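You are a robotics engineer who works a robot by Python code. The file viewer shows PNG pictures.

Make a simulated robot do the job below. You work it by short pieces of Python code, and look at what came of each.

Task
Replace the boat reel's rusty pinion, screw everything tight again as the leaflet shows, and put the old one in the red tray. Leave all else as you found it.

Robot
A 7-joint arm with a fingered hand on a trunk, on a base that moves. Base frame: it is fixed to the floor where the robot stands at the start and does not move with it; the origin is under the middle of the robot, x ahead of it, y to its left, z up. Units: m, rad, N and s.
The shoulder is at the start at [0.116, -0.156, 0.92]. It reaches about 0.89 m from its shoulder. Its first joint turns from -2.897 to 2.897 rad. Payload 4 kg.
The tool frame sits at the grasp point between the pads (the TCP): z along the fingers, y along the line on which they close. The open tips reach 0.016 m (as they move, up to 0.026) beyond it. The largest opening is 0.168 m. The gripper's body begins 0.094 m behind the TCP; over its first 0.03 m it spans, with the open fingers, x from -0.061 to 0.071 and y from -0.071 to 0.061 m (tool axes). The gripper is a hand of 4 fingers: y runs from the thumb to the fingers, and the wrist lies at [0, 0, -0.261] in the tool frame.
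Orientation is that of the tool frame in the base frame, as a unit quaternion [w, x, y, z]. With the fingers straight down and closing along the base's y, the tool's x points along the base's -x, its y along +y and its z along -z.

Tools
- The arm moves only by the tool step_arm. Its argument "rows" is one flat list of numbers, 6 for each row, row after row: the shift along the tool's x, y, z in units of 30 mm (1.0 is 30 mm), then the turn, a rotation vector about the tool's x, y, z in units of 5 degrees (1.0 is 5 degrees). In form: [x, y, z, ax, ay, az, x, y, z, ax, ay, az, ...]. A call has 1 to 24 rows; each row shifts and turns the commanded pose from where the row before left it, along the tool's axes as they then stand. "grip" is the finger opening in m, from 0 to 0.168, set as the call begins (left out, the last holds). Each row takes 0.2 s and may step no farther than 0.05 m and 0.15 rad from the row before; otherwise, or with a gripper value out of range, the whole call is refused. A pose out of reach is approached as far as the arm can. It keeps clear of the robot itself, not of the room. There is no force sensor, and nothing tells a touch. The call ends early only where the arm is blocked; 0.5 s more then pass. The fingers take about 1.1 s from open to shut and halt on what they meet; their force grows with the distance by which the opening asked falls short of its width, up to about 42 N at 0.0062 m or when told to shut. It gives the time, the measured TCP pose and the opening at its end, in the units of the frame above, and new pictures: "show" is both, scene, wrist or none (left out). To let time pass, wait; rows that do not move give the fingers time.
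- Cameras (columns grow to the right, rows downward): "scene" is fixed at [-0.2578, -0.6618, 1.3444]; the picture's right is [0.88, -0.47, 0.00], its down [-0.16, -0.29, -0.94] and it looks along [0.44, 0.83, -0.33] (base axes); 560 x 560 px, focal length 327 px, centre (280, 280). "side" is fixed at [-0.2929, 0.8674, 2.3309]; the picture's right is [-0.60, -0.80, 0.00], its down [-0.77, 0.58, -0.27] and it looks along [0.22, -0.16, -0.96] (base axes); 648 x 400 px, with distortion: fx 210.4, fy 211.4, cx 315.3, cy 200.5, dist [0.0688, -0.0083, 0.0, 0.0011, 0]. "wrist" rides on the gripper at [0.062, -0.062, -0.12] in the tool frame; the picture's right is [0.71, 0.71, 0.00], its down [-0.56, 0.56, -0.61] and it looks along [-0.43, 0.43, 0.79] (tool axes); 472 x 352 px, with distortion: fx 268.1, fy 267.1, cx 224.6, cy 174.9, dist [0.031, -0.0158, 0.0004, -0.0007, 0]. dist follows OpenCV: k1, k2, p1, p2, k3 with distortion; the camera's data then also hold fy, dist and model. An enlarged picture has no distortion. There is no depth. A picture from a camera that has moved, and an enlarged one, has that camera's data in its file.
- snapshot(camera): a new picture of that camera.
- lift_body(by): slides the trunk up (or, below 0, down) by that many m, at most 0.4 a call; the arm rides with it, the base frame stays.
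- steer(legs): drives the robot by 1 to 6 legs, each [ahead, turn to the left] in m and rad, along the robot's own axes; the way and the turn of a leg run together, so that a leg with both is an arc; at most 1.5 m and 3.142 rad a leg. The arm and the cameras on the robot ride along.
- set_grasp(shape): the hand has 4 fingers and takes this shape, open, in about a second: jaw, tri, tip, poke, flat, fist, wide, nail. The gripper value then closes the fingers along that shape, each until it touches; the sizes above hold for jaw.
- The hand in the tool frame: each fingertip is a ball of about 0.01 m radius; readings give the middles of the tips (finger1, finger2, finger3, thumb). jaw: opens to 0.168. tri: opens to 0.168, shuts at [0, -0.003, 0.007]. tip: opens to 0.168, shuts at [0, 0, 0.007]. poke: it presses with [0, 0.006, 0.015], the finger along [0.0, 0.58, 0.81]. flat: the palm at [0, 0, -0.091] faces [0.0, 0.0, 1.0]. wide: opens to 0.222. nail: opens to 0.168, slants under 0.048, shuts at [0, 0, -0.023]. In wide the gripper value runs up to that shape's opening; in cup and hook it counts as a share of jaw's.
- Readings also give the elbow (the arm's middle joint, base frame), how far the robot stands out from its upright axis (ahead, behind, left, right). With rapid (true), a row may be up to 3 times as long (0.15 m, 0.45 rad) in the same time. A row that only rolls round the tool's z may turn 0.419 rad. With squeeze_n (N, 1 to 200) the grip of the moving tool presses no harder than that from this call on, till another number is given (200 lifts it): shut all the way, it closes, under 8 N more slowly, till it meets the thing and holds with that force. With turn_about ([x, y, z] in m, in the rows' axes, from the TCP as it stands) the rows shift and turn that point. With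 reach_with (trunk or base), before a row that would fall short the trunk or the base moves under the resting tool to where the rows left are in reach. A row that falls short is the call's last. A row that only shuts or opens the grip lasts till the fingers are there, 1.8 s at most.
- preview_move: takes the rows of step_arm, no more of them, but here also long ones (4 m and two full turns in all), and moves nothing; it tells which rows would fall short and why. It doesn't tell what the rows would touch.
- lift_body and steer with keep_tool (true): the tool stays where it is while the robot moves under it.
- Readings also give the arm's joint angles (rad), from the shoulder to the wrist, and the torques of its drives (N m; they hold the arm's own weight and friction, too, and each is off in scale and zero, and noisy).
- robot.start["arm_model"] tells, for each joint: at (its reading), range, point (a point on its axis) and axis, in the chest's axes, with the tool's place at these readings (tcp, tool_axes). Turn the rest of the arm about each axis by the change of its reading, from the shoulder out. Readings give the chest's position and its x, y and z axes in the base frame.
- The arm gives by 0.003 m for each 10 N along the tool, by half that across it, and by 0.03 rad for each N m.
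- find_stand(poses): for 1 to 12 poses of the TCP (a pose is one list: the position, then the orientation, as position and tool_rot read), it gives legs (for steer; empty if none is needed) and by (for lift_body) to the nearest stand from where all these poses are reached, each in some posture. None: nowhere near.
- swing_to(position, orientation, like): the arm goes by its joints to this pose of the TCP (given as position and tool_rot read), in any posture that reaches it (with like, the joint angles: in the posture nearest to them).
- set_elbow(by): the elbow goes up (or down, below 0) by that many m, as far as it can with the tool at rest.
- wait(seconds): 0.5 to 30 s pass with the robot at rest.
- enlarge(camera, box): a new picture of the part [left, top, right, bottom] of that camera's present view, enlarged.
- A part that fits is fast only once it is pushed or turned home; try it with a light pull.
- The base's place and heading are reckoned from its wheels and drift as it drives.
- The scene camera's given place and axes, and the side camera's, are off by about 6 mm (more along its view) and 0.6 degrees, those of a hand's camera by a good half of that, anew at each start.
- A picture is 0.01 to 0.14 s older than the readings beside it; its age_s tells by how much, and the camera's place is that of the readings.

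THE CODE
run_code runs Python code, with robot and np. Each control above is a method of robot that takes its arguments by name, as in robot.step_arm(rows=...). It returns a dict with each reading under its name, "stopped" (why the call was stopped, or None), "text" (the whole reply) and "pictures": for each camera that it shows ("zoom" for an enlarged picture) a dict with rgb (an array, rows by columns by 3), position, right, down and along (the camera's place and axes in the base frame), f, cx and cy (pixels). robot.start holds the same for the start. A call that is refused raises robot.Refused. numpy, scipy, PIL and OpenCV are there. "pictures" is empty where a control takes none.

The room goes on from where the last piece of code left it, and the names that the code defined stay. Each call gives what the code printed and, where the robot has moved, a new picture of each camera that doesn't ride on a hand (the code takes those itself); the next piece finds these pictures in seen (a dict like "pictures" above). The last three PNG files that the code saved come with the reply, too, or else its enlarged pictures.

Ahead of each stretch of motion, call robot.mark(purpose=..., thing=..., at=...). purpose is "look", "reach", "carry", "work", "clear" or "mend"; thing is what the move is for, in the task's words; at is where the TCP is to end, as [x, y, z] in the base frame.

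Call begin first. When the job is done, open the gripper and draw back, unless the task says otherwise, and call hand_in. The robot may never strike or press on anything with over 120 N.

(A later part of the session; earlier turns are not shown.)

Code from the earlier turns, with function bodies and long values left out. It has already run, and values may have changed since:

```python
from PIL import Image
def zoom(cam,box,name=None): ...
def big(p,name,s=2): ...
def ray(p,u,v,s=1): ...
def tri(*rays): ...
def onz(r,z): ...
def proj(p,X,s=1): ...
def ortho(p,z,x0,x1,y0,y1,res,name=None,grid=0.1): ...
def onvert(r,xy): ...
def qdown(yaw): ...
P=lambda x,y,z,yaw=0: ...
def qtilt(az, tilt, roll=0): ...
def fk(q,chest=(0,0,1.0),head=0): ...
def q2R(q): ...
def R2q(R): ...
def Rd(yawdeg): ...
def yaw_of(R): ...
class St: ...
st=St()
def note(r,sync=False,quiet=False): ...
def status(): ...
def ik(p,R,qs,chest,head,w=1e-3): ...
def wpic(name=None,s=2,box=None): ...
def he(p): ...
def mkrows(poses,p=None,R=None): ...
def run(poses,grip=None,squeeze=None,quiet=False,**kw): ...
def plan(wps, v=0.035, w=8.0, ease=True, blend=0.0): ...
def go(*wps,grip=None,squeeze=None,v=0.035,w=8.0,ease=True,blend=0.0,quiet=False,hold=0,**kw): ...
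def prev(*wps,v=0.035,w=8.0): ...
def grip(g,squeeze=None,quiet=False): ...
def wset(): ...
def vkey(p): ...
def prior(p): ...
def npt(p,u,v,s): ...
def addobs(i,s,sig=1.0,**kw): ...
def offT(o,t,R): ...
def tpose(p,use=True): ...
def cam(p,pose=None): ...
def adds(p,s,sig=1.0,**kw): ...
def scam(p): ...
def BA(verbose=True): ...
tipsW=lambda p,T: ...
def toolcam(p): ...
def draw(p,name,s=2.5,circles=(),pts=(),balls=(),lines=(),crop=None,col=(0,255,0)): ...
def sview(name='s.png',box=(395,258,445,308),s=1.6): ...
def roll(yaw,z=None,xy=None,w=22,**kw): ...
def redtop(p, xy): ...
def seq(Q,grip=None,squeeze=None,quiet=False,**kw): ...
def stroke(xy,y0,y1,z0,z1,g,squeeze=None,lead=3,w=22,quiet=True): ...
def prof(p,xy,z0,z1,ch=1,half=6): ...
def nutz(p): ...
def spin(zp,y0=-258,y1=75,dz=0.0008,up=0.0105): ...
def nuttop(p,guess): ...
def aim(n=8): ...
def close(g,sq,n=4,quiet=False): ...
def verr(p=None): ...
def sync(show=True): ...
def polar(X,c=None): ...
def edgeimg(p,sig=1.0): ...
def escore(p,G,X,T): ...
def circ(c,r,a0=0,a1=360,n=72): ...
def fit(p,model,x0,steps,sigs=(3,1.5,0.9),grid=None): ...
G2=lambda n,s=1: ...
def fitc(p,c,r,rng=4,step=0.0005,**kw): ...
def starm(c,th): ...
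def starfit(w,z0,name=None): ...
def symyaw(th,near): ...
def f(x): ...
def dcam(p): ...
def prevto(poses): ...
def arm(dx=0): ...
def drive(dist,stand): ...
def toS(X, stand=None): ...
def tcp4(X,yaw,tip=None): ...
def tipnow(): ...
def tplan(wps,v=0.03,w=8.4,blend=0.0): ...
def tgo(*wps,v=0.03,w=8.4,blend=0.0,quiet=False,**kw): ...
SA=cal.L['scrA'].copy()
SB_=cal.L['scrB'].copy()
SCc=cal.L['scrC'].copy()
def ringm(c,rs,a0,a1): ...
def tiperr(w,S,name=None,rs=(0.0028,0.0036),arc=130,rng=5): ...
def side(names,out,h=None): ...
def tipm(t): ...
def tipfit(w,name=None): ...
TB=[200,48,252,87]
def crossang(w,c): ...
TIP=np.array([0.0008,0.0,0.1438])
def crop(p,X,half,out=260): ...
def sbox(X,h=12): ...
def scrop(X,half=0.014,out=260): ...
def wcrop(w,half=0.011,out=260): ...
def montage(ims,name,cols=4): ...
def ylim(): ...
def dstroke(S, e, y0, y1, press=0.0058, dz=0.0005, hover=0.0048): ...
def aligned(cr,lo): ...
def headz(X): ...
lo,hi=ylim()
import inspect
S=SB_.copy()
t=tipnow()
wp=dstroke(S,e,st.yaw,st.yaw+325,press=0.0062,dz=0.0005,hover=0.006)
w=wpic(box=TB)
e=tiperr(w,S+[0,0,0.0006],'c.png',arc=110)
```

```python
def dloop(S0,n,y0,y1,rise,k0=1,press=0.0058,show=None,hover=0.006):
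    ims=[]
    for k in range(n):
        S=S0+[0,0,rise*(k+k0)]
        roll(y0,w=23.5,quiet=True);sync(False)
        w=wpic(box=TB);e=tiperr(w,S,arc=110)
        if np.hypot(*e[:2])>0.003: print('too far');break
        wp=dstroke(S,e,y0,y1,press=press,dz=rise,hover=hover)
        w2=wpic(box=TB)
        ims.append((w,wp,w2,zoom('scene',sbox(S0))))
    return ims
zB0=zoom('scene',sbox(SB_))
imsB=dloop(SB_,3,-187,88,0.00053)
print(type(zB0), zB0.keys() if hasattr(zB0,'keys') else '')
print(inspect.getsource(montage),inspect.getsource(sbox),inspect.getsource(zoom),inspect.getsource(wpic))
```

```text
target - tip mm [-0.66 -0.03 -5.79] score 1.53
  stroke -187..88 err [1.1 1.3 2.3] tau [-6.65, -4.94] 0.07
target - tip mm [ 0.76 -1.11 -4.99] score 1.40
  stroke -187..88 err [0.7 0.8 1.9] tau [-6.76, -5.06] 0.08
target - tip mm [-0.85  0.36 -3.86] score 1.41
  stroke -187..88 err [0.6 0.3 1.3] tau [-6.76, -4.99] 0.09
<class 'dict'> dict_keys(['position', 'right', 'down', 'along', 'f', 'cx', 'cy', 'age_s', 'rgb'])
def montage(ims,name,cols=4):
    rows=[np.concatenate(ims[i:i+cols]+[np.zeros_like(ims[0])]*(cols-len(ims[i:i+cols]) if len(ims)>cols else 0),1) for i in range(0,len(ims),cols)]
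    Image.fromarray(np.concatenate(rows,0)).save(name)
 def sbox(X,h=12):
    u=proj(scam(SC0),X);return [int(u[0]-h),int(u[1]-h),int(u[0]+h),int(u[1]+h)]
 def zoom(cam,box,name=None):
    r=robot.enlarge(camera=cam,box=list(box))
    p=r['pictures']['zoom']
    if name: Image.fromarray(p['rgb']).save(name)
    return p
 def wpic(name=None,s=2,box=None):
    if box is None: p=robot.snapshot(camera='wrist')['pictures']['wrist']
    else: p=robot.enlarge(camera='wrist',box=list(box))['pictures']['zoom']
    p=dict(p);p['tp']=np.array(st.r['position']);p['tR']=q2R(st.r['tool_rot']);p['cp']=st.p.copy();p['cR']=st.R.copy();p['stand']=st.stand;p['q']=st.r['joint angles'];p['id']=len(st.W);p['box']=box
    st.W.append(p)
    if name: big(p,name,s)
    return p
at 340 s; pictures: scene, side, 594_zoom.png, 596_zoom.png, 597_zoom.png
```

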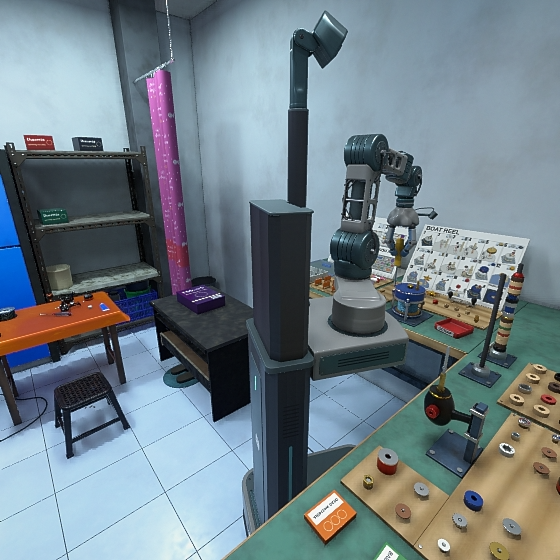

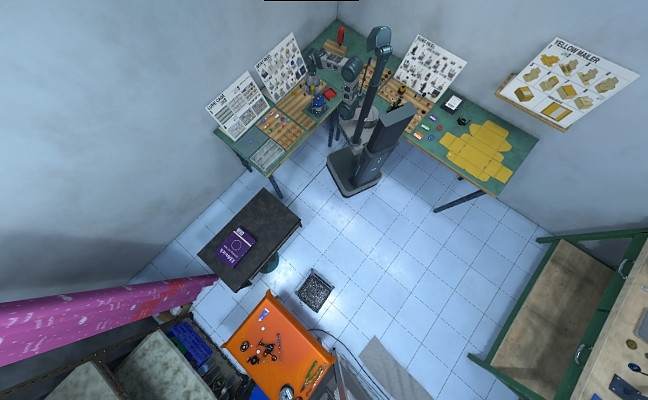

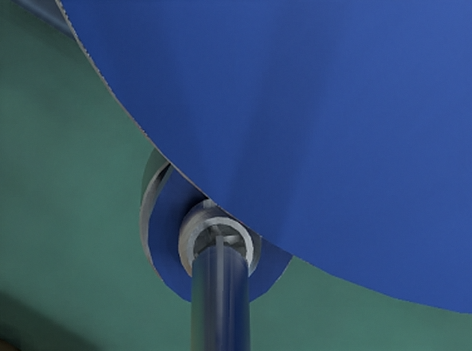

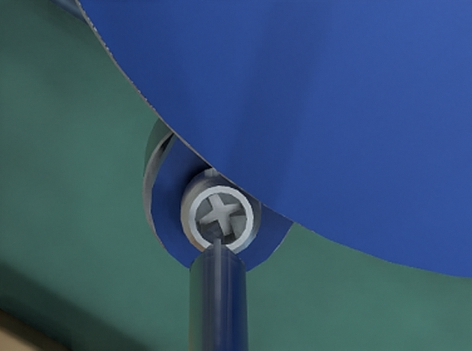

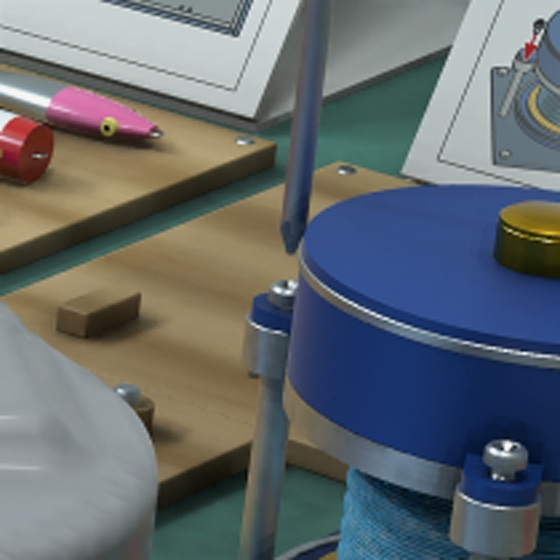

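```python
def cr(p,b,s=4): return np.array(Image.fromarray(p['rgb']).crop(b).resize(((b[2]-b[0])*s,(b[3]-b[1])*s),Image.BICUBIC))
montage([cr(p,(240,250,320,350),4) for p in [zB0]+[i[3] for i in imsB]],'a.png')
L=[]
for j in range(3):
    L+=[cr(i[j],(160,160,280,280),3) for i in imsB]
montage(L,'b.png',cols=3)
status()
```

```text
t339.8 p [0.6795 0.1654 1.0388] err mm [ 0.4  1.  -0.3] yaw 88.1 rerr deg [-0.32  0.01  0.06] grip 0.0259 
   q [-1.192, 0.681, -0.052, 1.986, 0.014, 1.208, -2.812] tau [0.74, -0.13, -8.35, -7.15, -0.04, 0.0, 0.07] chest [0.2395, -0.0508, 1.1036]
at 340 s; pictures: a.png, b.png
```

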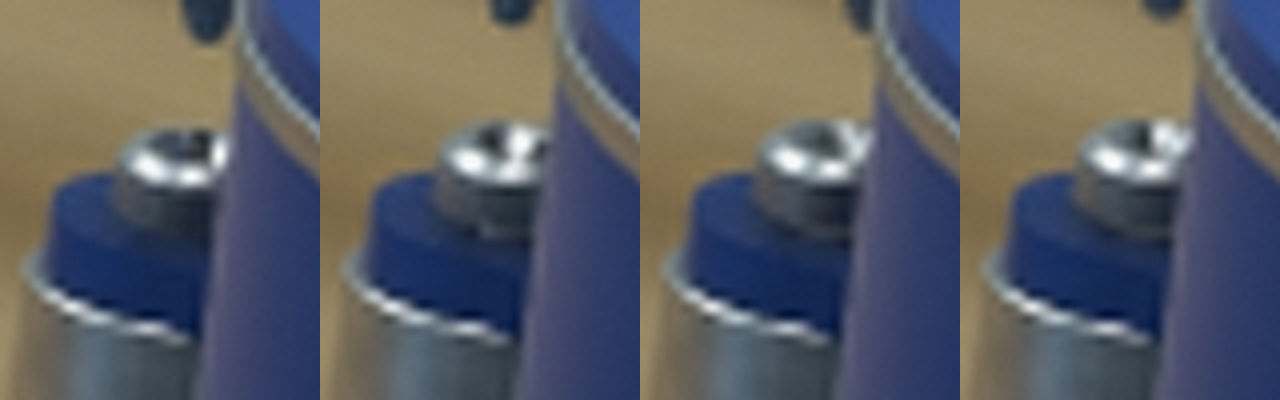

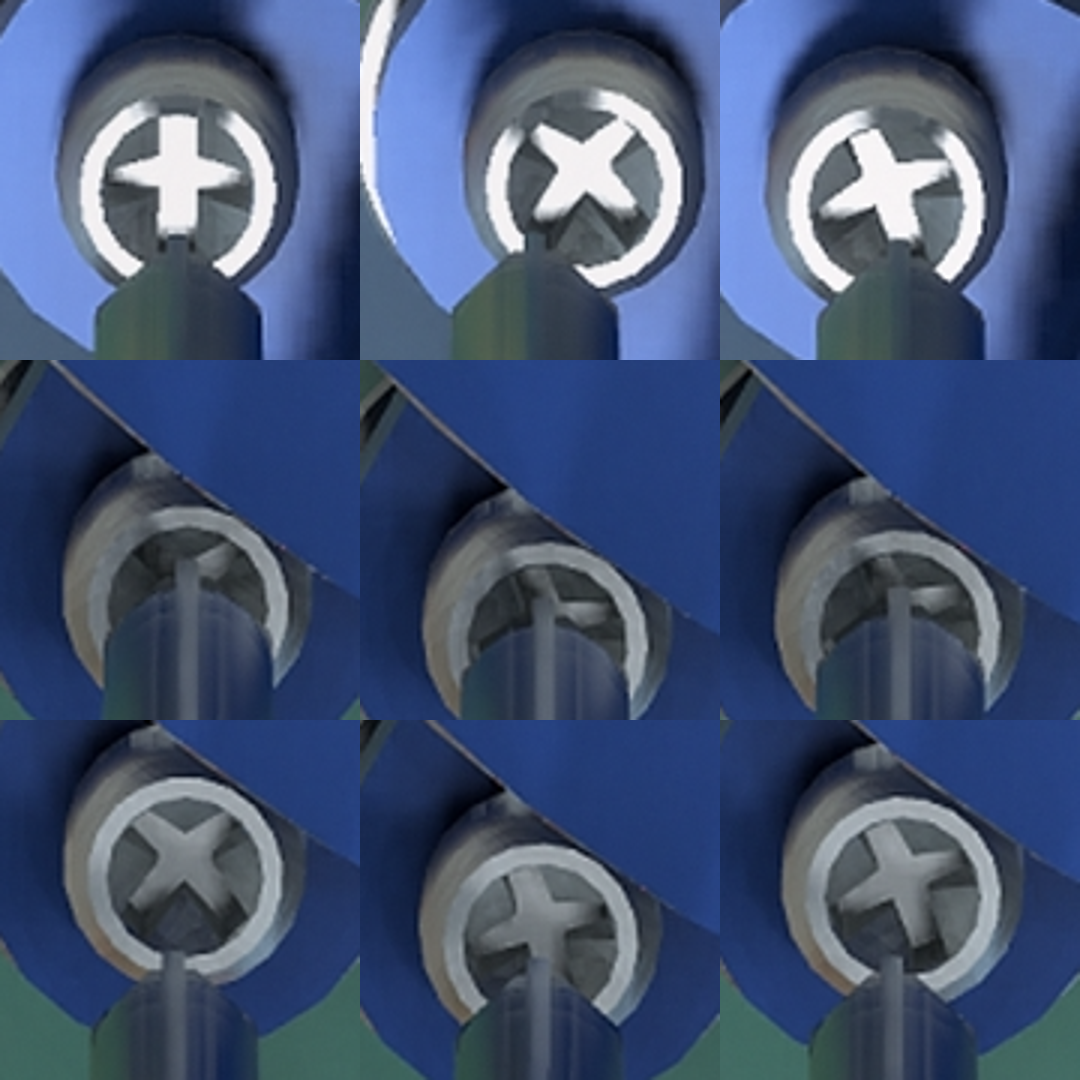

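```python
def topB(p):
    im=p['rgb'].astype(float)[270:292,278:288];m=((im[...,2]+1)/(im[...,0]+1)).mean(1)
    lo=np.median(m[:5]);th=lo+0.5*(1.02-lo);i=np.argmax(m>th);return 270+i-1+(th-m[i-1])/(m[i]-m[i-1])
pz=scam(zB0);mmpx=1/abs(proj(pz,SB_+[0,0,0.001])[1]-proj(pz,SB_)[1]);print('mm/px',mmpx)
b0=topB(zB0);print([round((b0-topB(i[3]))*mmpx,2) for i in imsB])
def riseB(n=3): return np.mean([(b0-topB(zoom('scene',sbox(SB_))))*mmpx for _ in range(n)])+0.55
h=riseB();print('rise',h)
def one(S,y0,y1,press,dz,hover=0.006):
    roll(y0,w=23.5,quiet=True);sync(False)
    w=wpic(box=TB);e=tiperr(w,S,arc=110)
    assert np.hypot(*e[:2])<0.003
    wp=dstroke(S,e,y0,y1,press=press,dz=dz,hover=hover)
    return w,wp,wpic(box=TB)
o=one(SB_+[0,0,h*1e-3],-237,90,0.0075,0.0005,hover=0.005)
h=riseB();print('rise',h)
montage([cr(i,(160,160,280,280),3) for i in o],'b.png',cols=3)
```

```text
mm/px 0.256354542621833
[np.float64(0.44), np.float64(0.5), np.float64(0.5)]
rise 1.053615187600605
target - tip mm [ 0.01 -0.92 -5.96] score 1.60
  stroke -237..90 err [-0.6  0.5  3.6] tau [-5.58, -3.69] 0.1
rise 1.7713190882871992
at 349 s; pictures: scene, side, b.png
```

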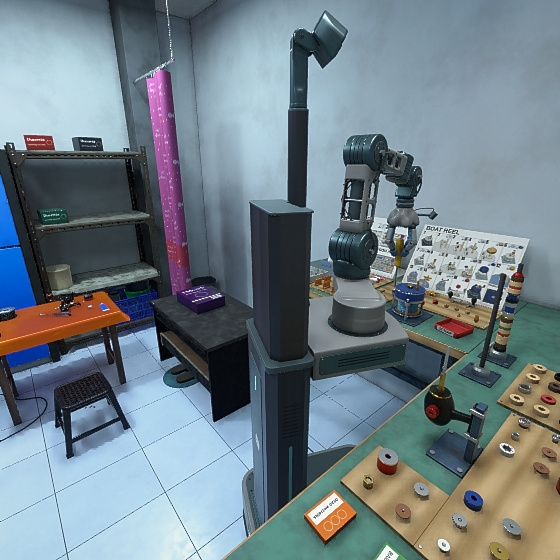

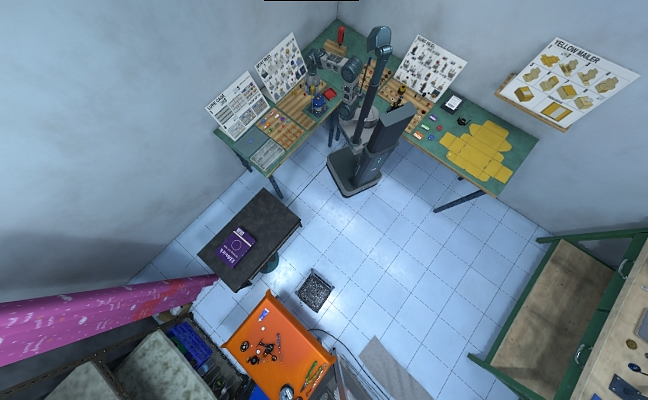

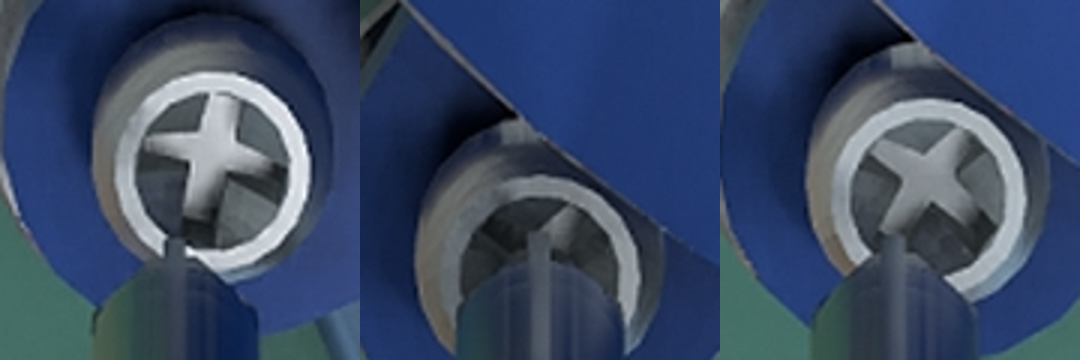

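```python
for k in range(2):
    o=one(SB_+[0,0,h*1e-3],-237,90,0.0078,0.0006,hover=0.005)
    h=riseB();print('rise',h)
montage([cr(i,(160,160,280,280),3) for i in o],'b.png',cols=3)
zz=zoom('scene',sbox(SB_),'a.png');status()
```

```text
target - tip mm [ 0.41  0.22 -3.93] score 1.39
  stroke -237..90 err [ 1.6 -0.9  4. ] tau [-5.42, -3.37] 0.05
rise 2.3629680280742544
target - tip mm [-0.39  0.7  -4.5 ] score 1.40
  stroke -237..90 err [0.7 0.3 5.4] tau [-5.78, -3.93] 0.02
rise 2.8768164723717797
t368.3 p [0.6781 0.1642 1.0384] err mm [-1.  -0.2 -0.5] yaw 90.1 rerr deg [-0.   -0.16  0.08] grip 0.0261 
   q [-1.265, 0.796, -0.03, 1.963, 0.0, 1.203, -2.876] tau [0.83, -0.1, -8.65, -7.43, -0.09, 0.0, 0.05] chest [0.2402, -0.0511, 1.1039]
at 368 s; pictures: scene, side, b.png, a.png
```

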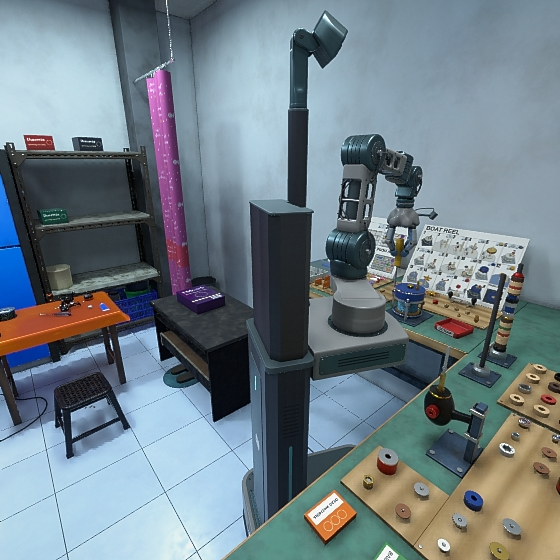

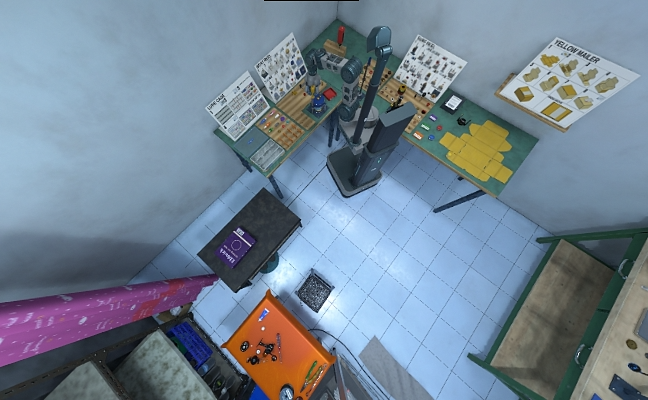

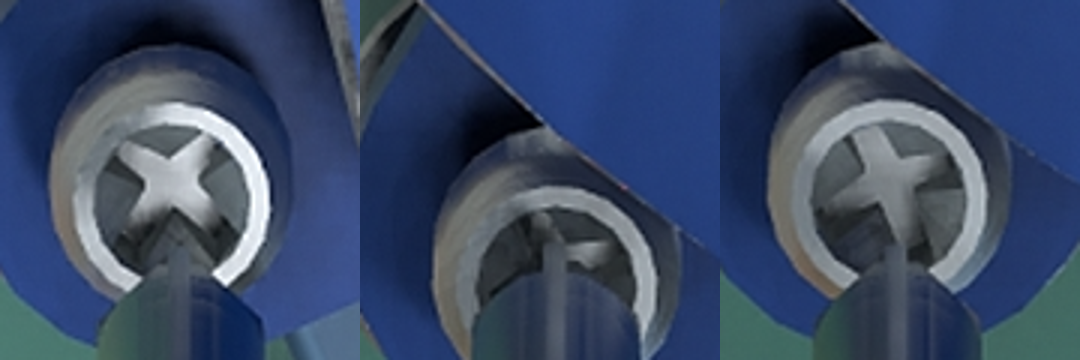

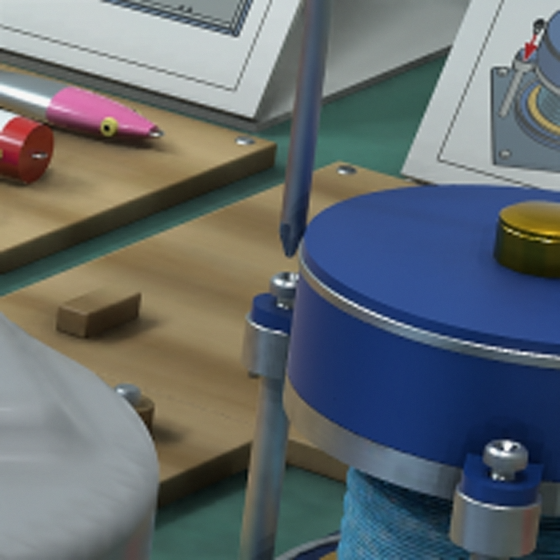

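```python
o=one(SB_+[0,0,h*1e-3],-130,90,0.0072,0.0002,hover=0.005)
h=riseB(4);print('rise',h)
montage([cr(i,(160,160,280,280),3) for i in o],'b.png',cols=3)
zz=zoom('scene',sbox(SB_));montage([cr(zz,(240,250,320,350),5),cr(zz,(460,420,540,520),5)],'a.png',cols=2);status()
```

```text
target - tip mm [ 0.52  1.37 -4.16] score 0.88
  stroke -130..90 err [ 0.9 -1.5  4.6] tau [-6.7, -4.48] 0.03
rise 2.9435142883862593
t376.1 p [0.6798 0.1639 1.038 ] err mm [ 0.7 -0.5 -1. ] yaw 89.8 rerr deg [ 0.08  0.08 -0.16] grip 0.0262 
   q [-1.262, 0.792, -0.024, 1.957, 0.0, 1.21, -2.871] tau [0.51, -0.11, -8.79, -6.88, -0.04, -0.1, 0.07] chest [0.2401, -0.051, 1.1037]
at 376 s; pictures: scene, side, b.png, a.png
```

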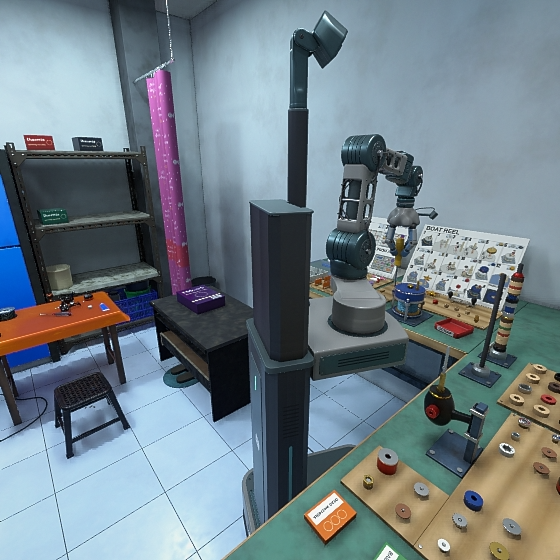

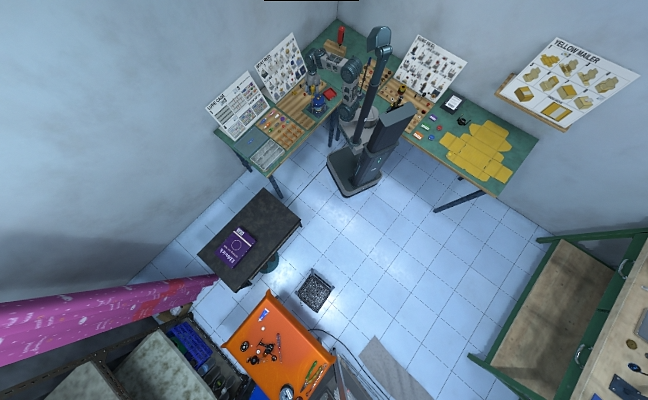

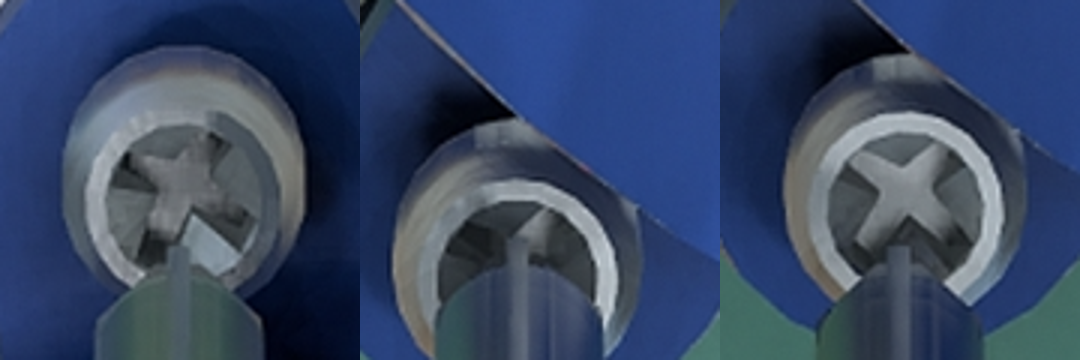

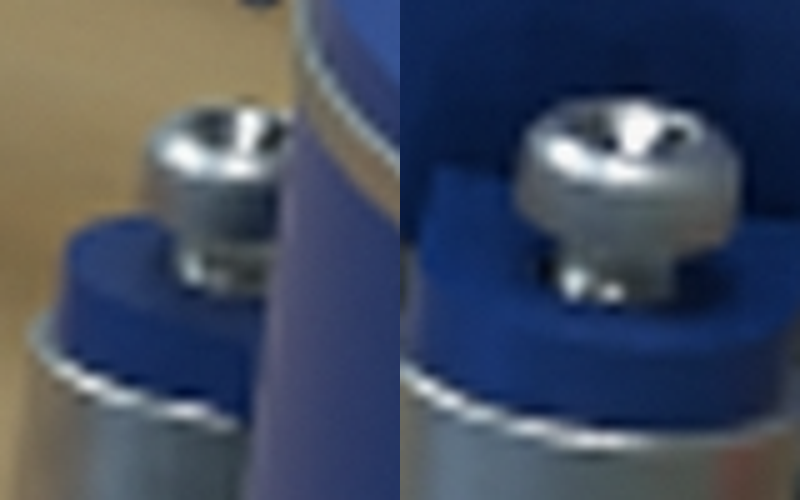

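```python
robot.mark(purpose='reach',thing='third cover screw',at=[0.753,0.089,1.04])
sync(False);t=tipnow()
tgo((t[0],t[1]+0.001,0.915,70),(t[0]+0.008,t[1]-0.004,0.926,55),(SCc[0]-0.004,SCc[1]+0.008,0.926,-10),(SCc[0]+0.001,SCc[1],0.916,-27),(SCc[0],SCc[1],0.897,-52),v=0.014,quiet=True)
status();print(st.yaw,ylim())
y0=round(ylim()[0]+10)
roll(y0,w=23.5,quiet=True);sync(False);print(st.yaw,ylim())
w=wpic(box=TB);e=tiperr(w,SCc,'a.png',arc=110)
```

```text
t380.2 p [0.753  0.0905 1.0413] err mm [0.4 1.3 0.5] yaw -51.7 rerr deg [-0.05  0.15  0.3 ] grip 0.0261 
   q [-1.302, 1.089, 0.227, 1.644, -0.005, 1.274, -0.651] tau [1.06, -0.38, -11.59, -7.03, 0.11, -0.03, -0.01] chest [0.24, -0.0511, 1.1049]
-52.0 (np.float64(-261.98903191544673), np.float64(87.97358935046012))
-252.0 (np.float64(-262.0267614147894), np.float64(87.9931556306305))
target - tip mm [ -1.32   2.06 -10.62] score 1.45
at 383 s; pictures: scene, side, a.png
```

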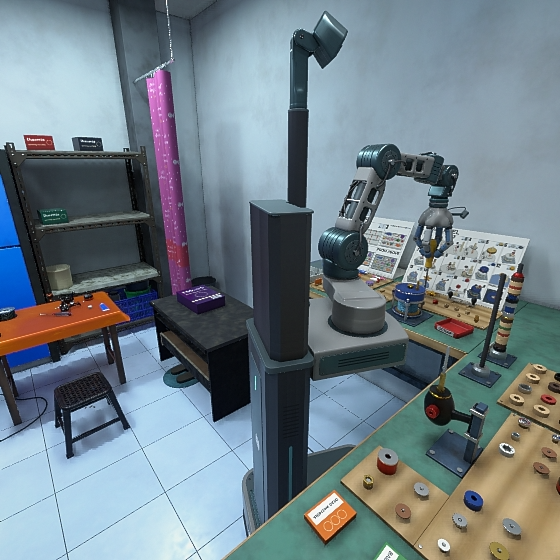

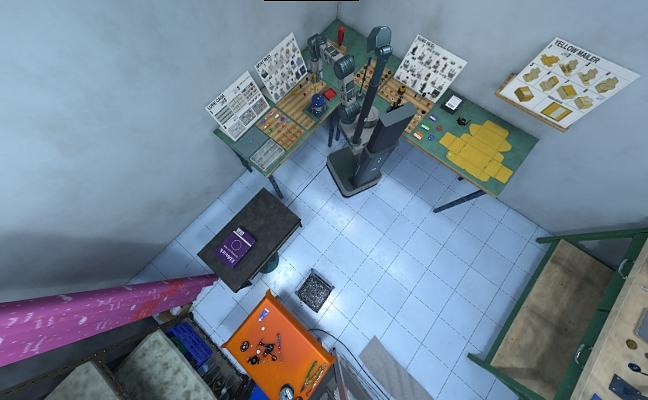

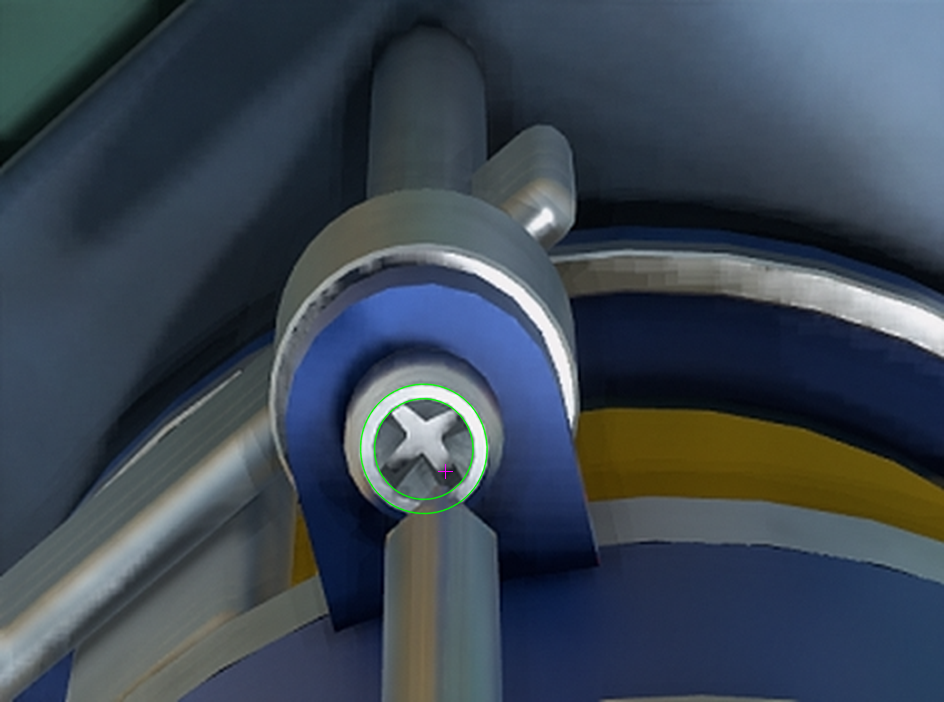

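```python
def relh(w,S,name=None,rl=(0.0092,),zl=0.879):
    p=cam(w);t,R=tpose(w);b=np.degrees(np.arctan2(*(p['position']-np.r_[S[:2],0])[[1,0]]))
    x,s=fit(p,lambda y:ringm([y[0],y[1],S[2]],(0.0028,0.0036),b-110,b+110),S[:2],[0.0004,0.0004],grid=G2(6),sigs=(2.5,1.5,1))
    y,s2=fit(p,lambda y:ringm([y[0],y[1],zl],(y[2],),b-85,b+85),np.r_[S[:2],rl[0]],[0.0004,0.0004,0.0002],sigs=(3,1.5,1))
    if name: draw(p,name,2,circles=[(np.r_[x,S[2]],0.0028),(np.r_[x,S[2]],0.0036),(np.r_[y[:2],zl],y[2])])
    d=np.array([np.cos(np.radians(b)),np.sin(np.radians(b))]);k=np.linalg.norm(p['position'][:2]-S[:2])/(p['position'][2]-S[2])
    return -((x-y[:2])@d-y[2]+0.0092)/k*1e3,y,s,s2
wC0=w
print(relh(wC0,SCc,'a.png'))
robot.mark(purpose='work',thing='third cover screw (unscrew)',at=[0.753,0.089,1.025])
t=tipnow()
tgo((t[0]+e[0]*0.9,t[1]+e[1]*0.9,SCc[2]+0.005,st.yaw),v=0.005,quiet=True)
wC1=wpic(box=TB);e=tiperr(wC1,SCc,arc=110);print(relh(wC1,SCc))
wp=dstroke(SCc,e,-252,78,press=0.0078,dz=0.0006,hover=0.005)
roll(-252,w=23.5,quiet=True);sync(False)
w=wpic(box=TB);print(relh(w,SCc,'b.png'))
```

```text
(np.float64(-2.231198817253596), array([0.7525, 0.0907, 0.0089]), np.float64(1.4456135736150362), np.float64(1.3465007773486148))
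target - tip mm [ 2.15  1.26 -5.63] score 1.01
(np.float64(-5.308210694939384), array([0.7525, 0.0893, 0.0088]), np.float64(1.0086104193498215), np.float64(1.3298138537884905))
  stroke -252..78 err [-0.8 -0.1  2.7] tau [-7.72, -3.84] 0.06
(np.float64(-5.50941669340893), array([0.7525, 0.0902, 0.0089]), np.float64(1.0472228016345226), np.float64(1.3145904459485924))
at 393 s; pictures: scene, side, a.png, b.png
```

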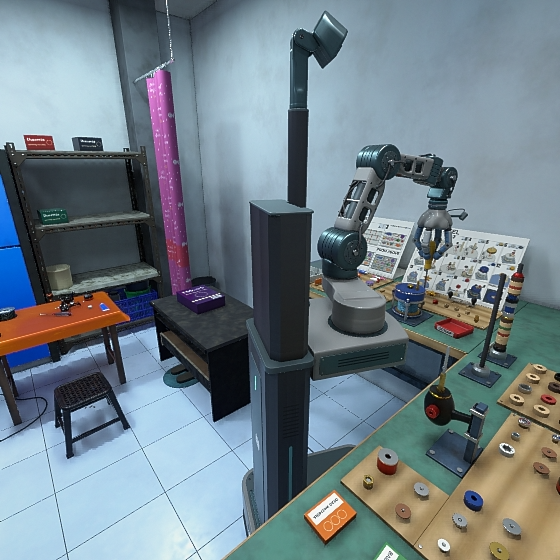

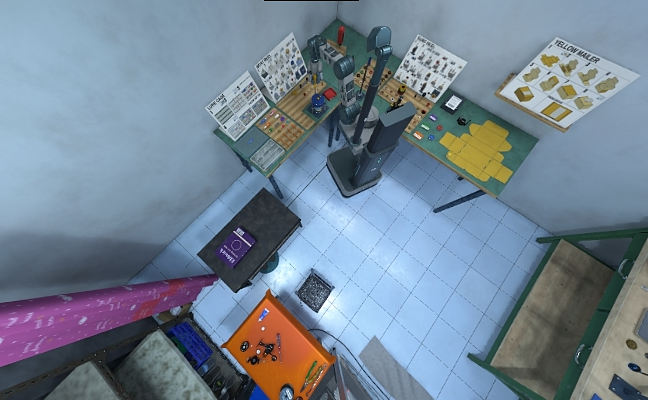

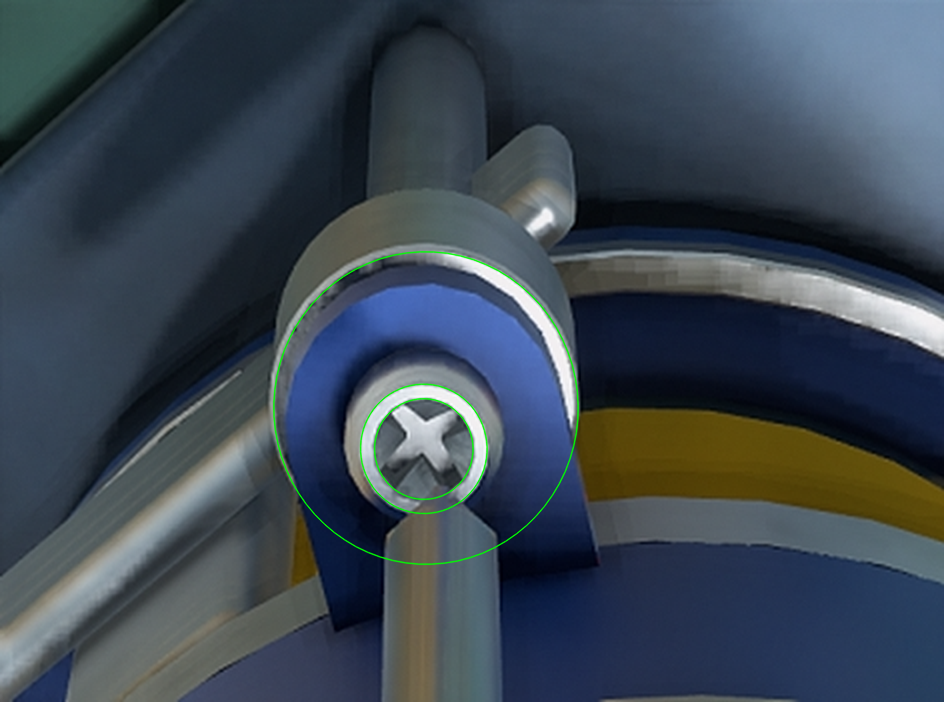

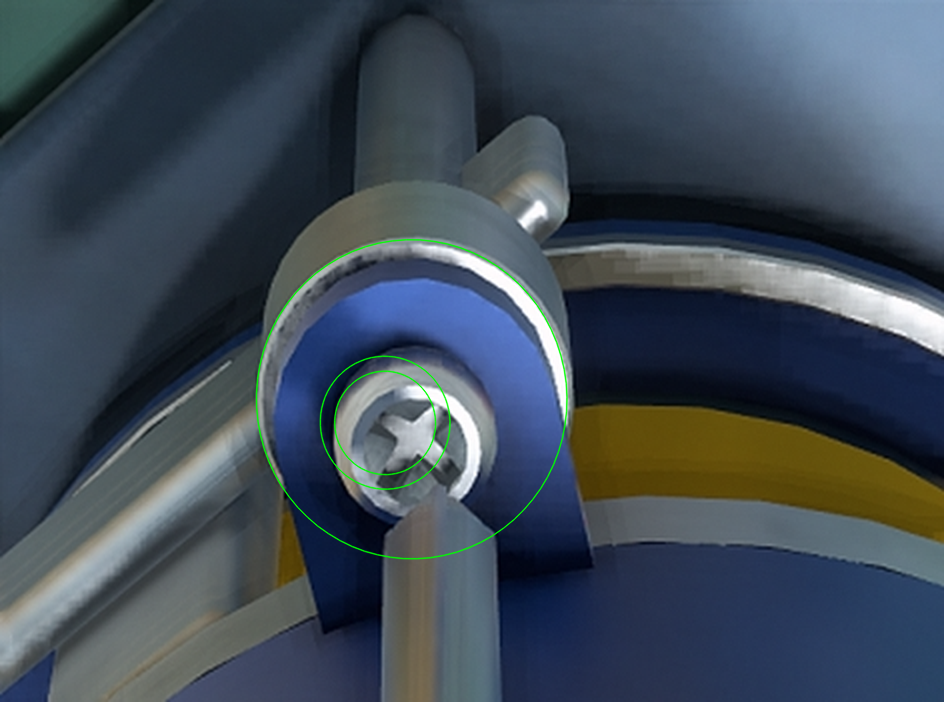

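```python
montage([cr(i,(120,110,310,300),2) for i in (wC0,wC1,wp,w)],'a.png',cols=4)
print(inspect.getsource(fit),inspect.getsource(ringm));status()
```

```text
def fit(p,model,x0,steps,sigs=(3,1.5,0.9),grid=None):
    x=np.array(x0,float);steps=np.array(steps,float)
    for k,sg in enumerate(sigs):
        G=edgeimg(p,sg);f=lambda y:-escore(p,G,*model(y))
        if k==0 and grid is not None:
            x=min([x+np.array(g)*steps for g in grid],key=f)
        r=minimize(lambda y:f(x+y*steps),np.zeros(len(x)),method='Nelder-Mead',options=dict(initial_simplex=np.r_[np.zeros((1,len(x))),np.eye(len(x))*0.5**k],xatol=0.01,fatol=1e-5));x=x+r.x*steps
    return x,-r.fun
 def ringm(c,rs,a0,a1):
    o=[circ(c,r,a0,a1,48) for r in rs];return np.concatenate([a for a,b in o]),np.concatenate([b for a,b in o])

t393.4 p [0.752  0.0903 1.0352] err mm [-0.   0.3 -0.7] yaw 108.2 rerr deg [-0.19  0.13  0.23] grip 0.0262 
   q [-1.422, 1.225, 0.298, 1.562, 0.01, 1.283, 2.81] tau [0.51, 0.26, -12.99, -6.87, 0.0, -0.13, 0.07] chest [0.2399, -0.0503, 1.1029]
at 393 s; pictures: a.png
```

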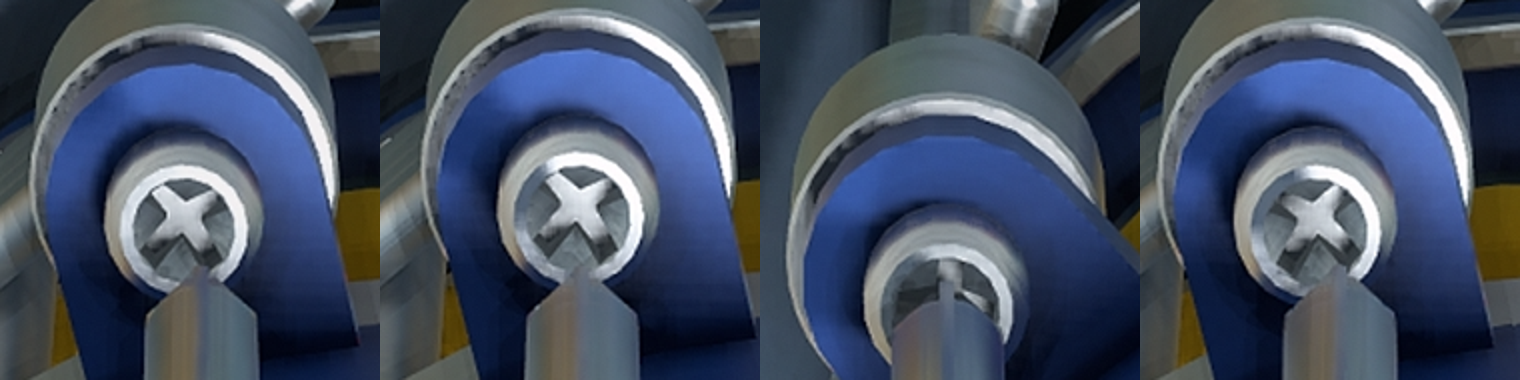

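```python
def bluepic(p):
    q=dict(p);im=p['rgb'].astype(float);b=np.clip((im[...,2]-im[...,0])/(im[...,2]+12),0,0.55)/0.55*255
    q['rgb']=np.repeat(b[...,None],3,2).astype(np.uint8);return q
def headfit(w,S,name=None,guess=None,rng=4):
    p=cam(w);pb=bluepic(p);t,R=tpose(w);tip=t+R@TIP;b=np.degrees(np.arctan2(*(p['position']-np.r_[S[:2],0])[[1,0]]))
    zh=S[2]-0.0025;g=S[:2] if guess is None else guess
    x,s=fit(pb,lambda y:ringm([y[0],y[1],zh],(0.0045,),b-100,b+100),g,[0.0004,0.0004],grid=G2(rng),sigs=(2.5,1.5,1))
    y,s2=fit(p,lambda y:ringm([y[0],y[1],0.879],(0.0089,),b-85,b+85),x,[0.0003,0.0003],grid=G2(3),sigs=(3,1.5,1))
    if name: draw(p,name,2,circles=[(np.r_[x,zh],0.0045),(np.r_[y,0.879],0.0089),(np.r_[x,S[2]],0.0036)],pts=[tip])
    d=np.array([np.cos(np.radians(b)),np.sin(np.radians(b))]);k=np.linalg.norm(p['position'][:2]-S[:2])/(p['position'][2]-S[2])
    return np.r_[x,S[2]]-tip,-((x-y)@d)/k*1e3+(S[2]-0.8872)*1e3,s,s2
for i,ww in enumerate((wC0,wC1,w)):
    e,h,s,s2=headfit(ww,SCc,'abc'[i]+'.png');print(np.round(e*1e3,2),round(h,2),round(s,2),round(s2,2))
```

```text
[ -1.68   2.31 -10.62] -1.51 1.84 1.42
[-0.08  0.57 -5.63] -1.56 1.85 1.44
[ 0.1   1.88 -4.75] -1.06 1.82 1.42
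at 393 s; pictures: a.png, b.png, c.png
```

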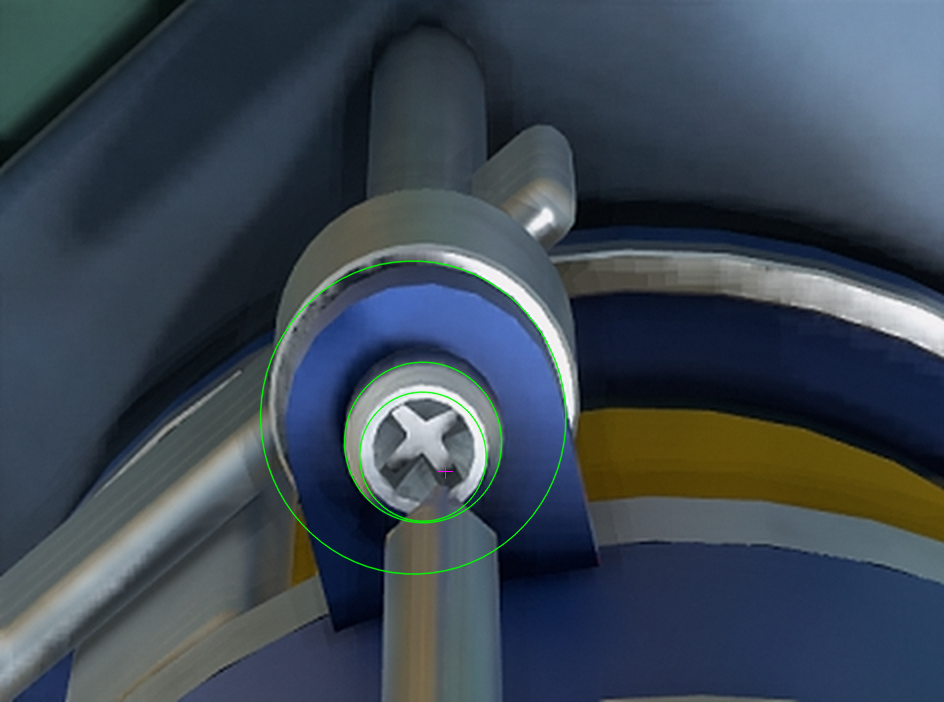

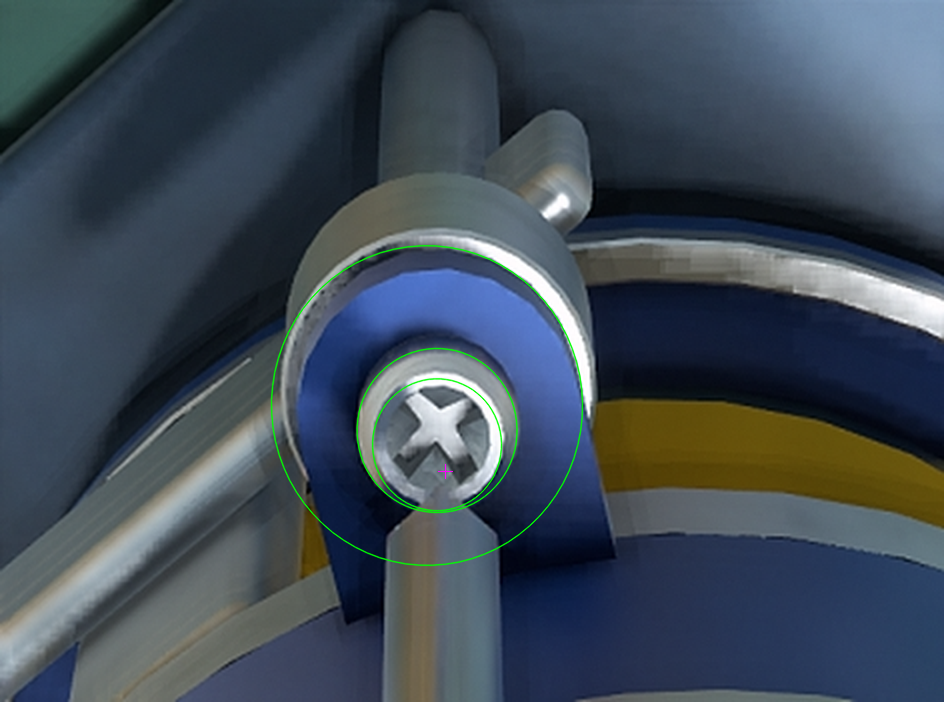

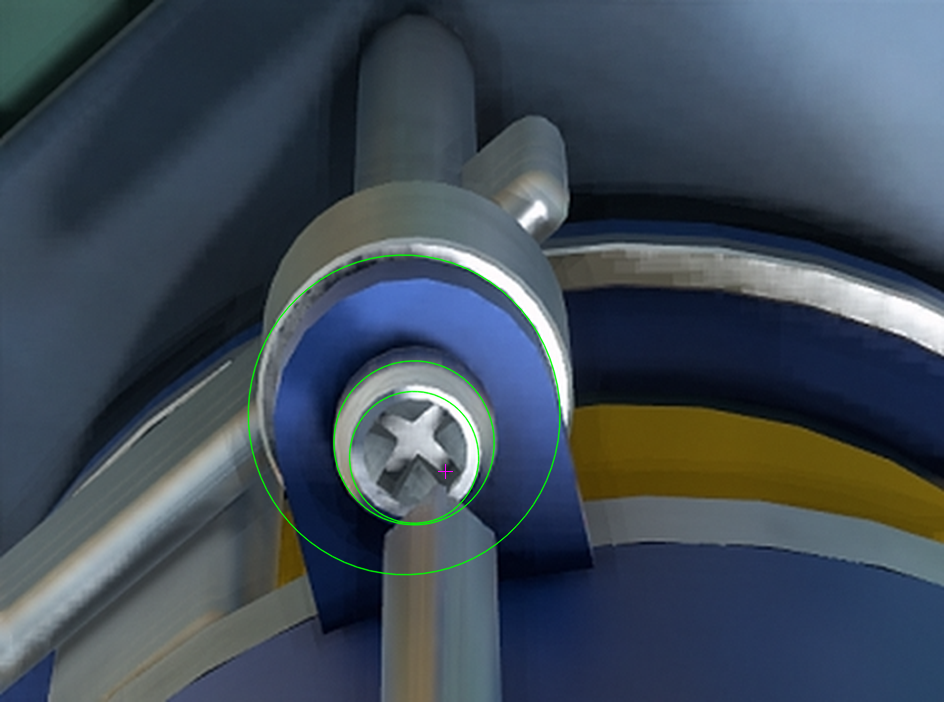

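```python
src=inspect.getsource(headfit).replace('zh=S[2]-0.0025','zh=S[2]-0.0013');exec(src)
hC0=np.mean([headfit(ww,SCc)[1] for ww in (wC0,wC1)])
def measure(S,h0,name=None):
    ww=wpic(box=TB);e,h,s,s2=headfit(ww,S,name);print('e',np.round(e*1e3,1),'rise %.2f'%(h-h0),'scores %.2f %.2f'%(s,s2));return e,h-h0,s
h=0.5
for k in range(3):
    S=SCc+[0,0,h*1e-3];e,h2,s=measure(S,hC0);assert s>1.4 and np.hypot(*e[:2])<0.003
    h=h2;S=SCc+[0,0,h*1e-3]
    wp=dstroke(S,e,-252,78,press=0.0085,dz=0.0006,hover=0.005)
    roll(-252,w=23.5,quiet=True);sync(False);h+=0.6
e,h,s=measure(SCc+[0,0,h*1e-3],hC0,'a.png');status()
```

```text
e [ 0.5  1.6 -4.3] rise 0.52 scores 1.85 1.39
  stroke -252..78 err [-0.4  1.9  6.9] tau [-5.76, -2.66] -0.01
e [-0.1  1.2 -4.6] rise 1.29 scores 1.87 1.41
  stroke -252..78 err [0.9 0.6 5.2] tau [-6.53, -2.97] 0.0
e [-0.1  2.2 -4.1] rise 1.81 scores 1.86 1.42
  stroke -252..78 err [ 1.2 -0.   4.8] tau [-7.35, -3.46] 0.05
e [ 0.5  1.3 -3.9] rise 2.57 scores 1.82 1.39
t421.9 p [0.7519 0.0897 1.0369] err mm [-0.2 -0.1 -1. ] yaw 108.1 rerr deg [-0.12  0.23  0.14] grip 0.0271 
   q [-1.466, 1.276, 0.325, 1.515, 0.005, 1.302, 2.81] tau [0.07, 0.52, -13.83, -6.87, 0.02, -0.08, 0.09] chest [0.2409, -0.0516, 1.1035]
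at 422 s; pictures: scene, side, a.png
```

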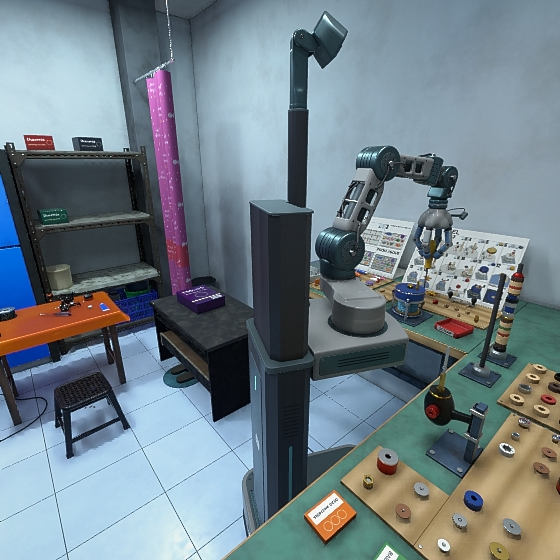

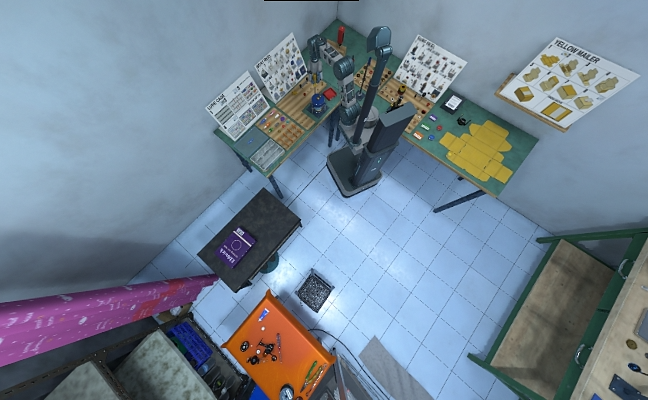

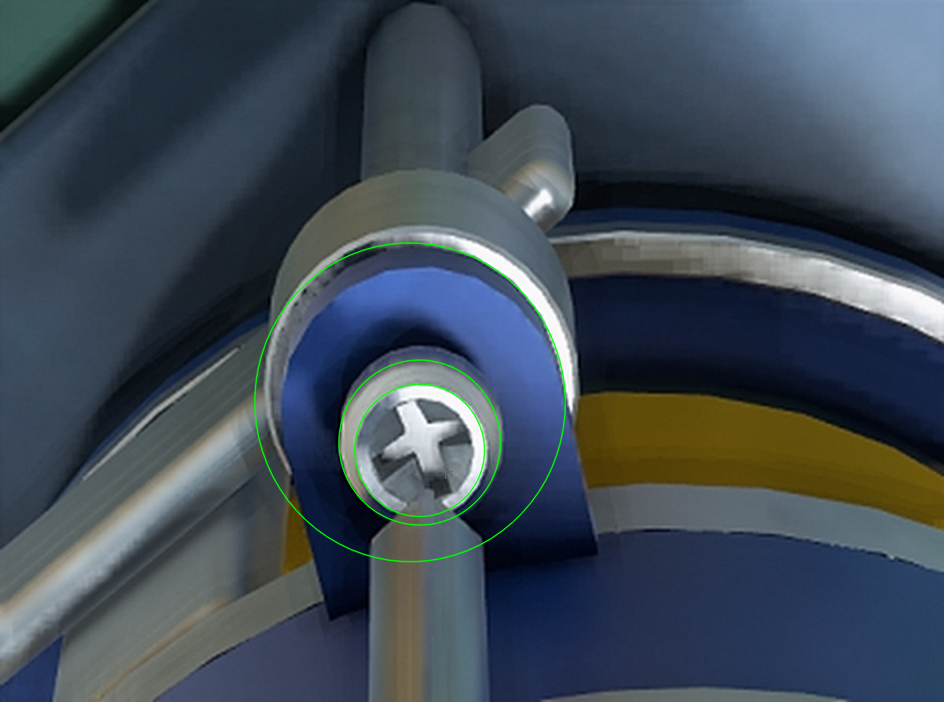

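```python
TIP[:]=[0.0001,-0.0007,0.1438]
S=SCc+[0,0,h*1e-3];e,h,s=measure(S,hC0)
wp=dstroke(S,e,-252,78,press=0.008,dz=0.0004,hover=0.005)
w=wpic(box=TB);print(headfit(w,SCc+[0,0,0.003],'a.png'));status()
montage([cr(i,(120,110,310,300),2) for i in (wp,w)],'b.png',cols=2)
```

```text
e [ 0.1  0.4 -3.7] rise 2.58 scores 1.81 1.37
  stroke -252..78 err [0.3 0.1 3.9] tau [-8.86, -4.59] 0.02
(array([-0.0006,  0.0016, -0.0047]), np.float64(0.25902760279237125), np.float64(1.6876650256645274), np.float64(1.3582498152647922))
t427.8 p [0.7523 0.0895 1.0387] err mm [ 0.2 -0.3 -0.2] yaw 78.1 rerr deg [-0.25 -0.06  0.07] grip 0.0267 
   q [-1.237, 1.004, 0.19, 1.698, 0.012, 1.251, -2.911] tau [0.72, -0.34, -11.43, -7.48, -0.11, 0.02, 0.06] chest [0.2404, -0.0515, 1.1035]
at 428 s; pictures: scene, side, a.png, b.png
```

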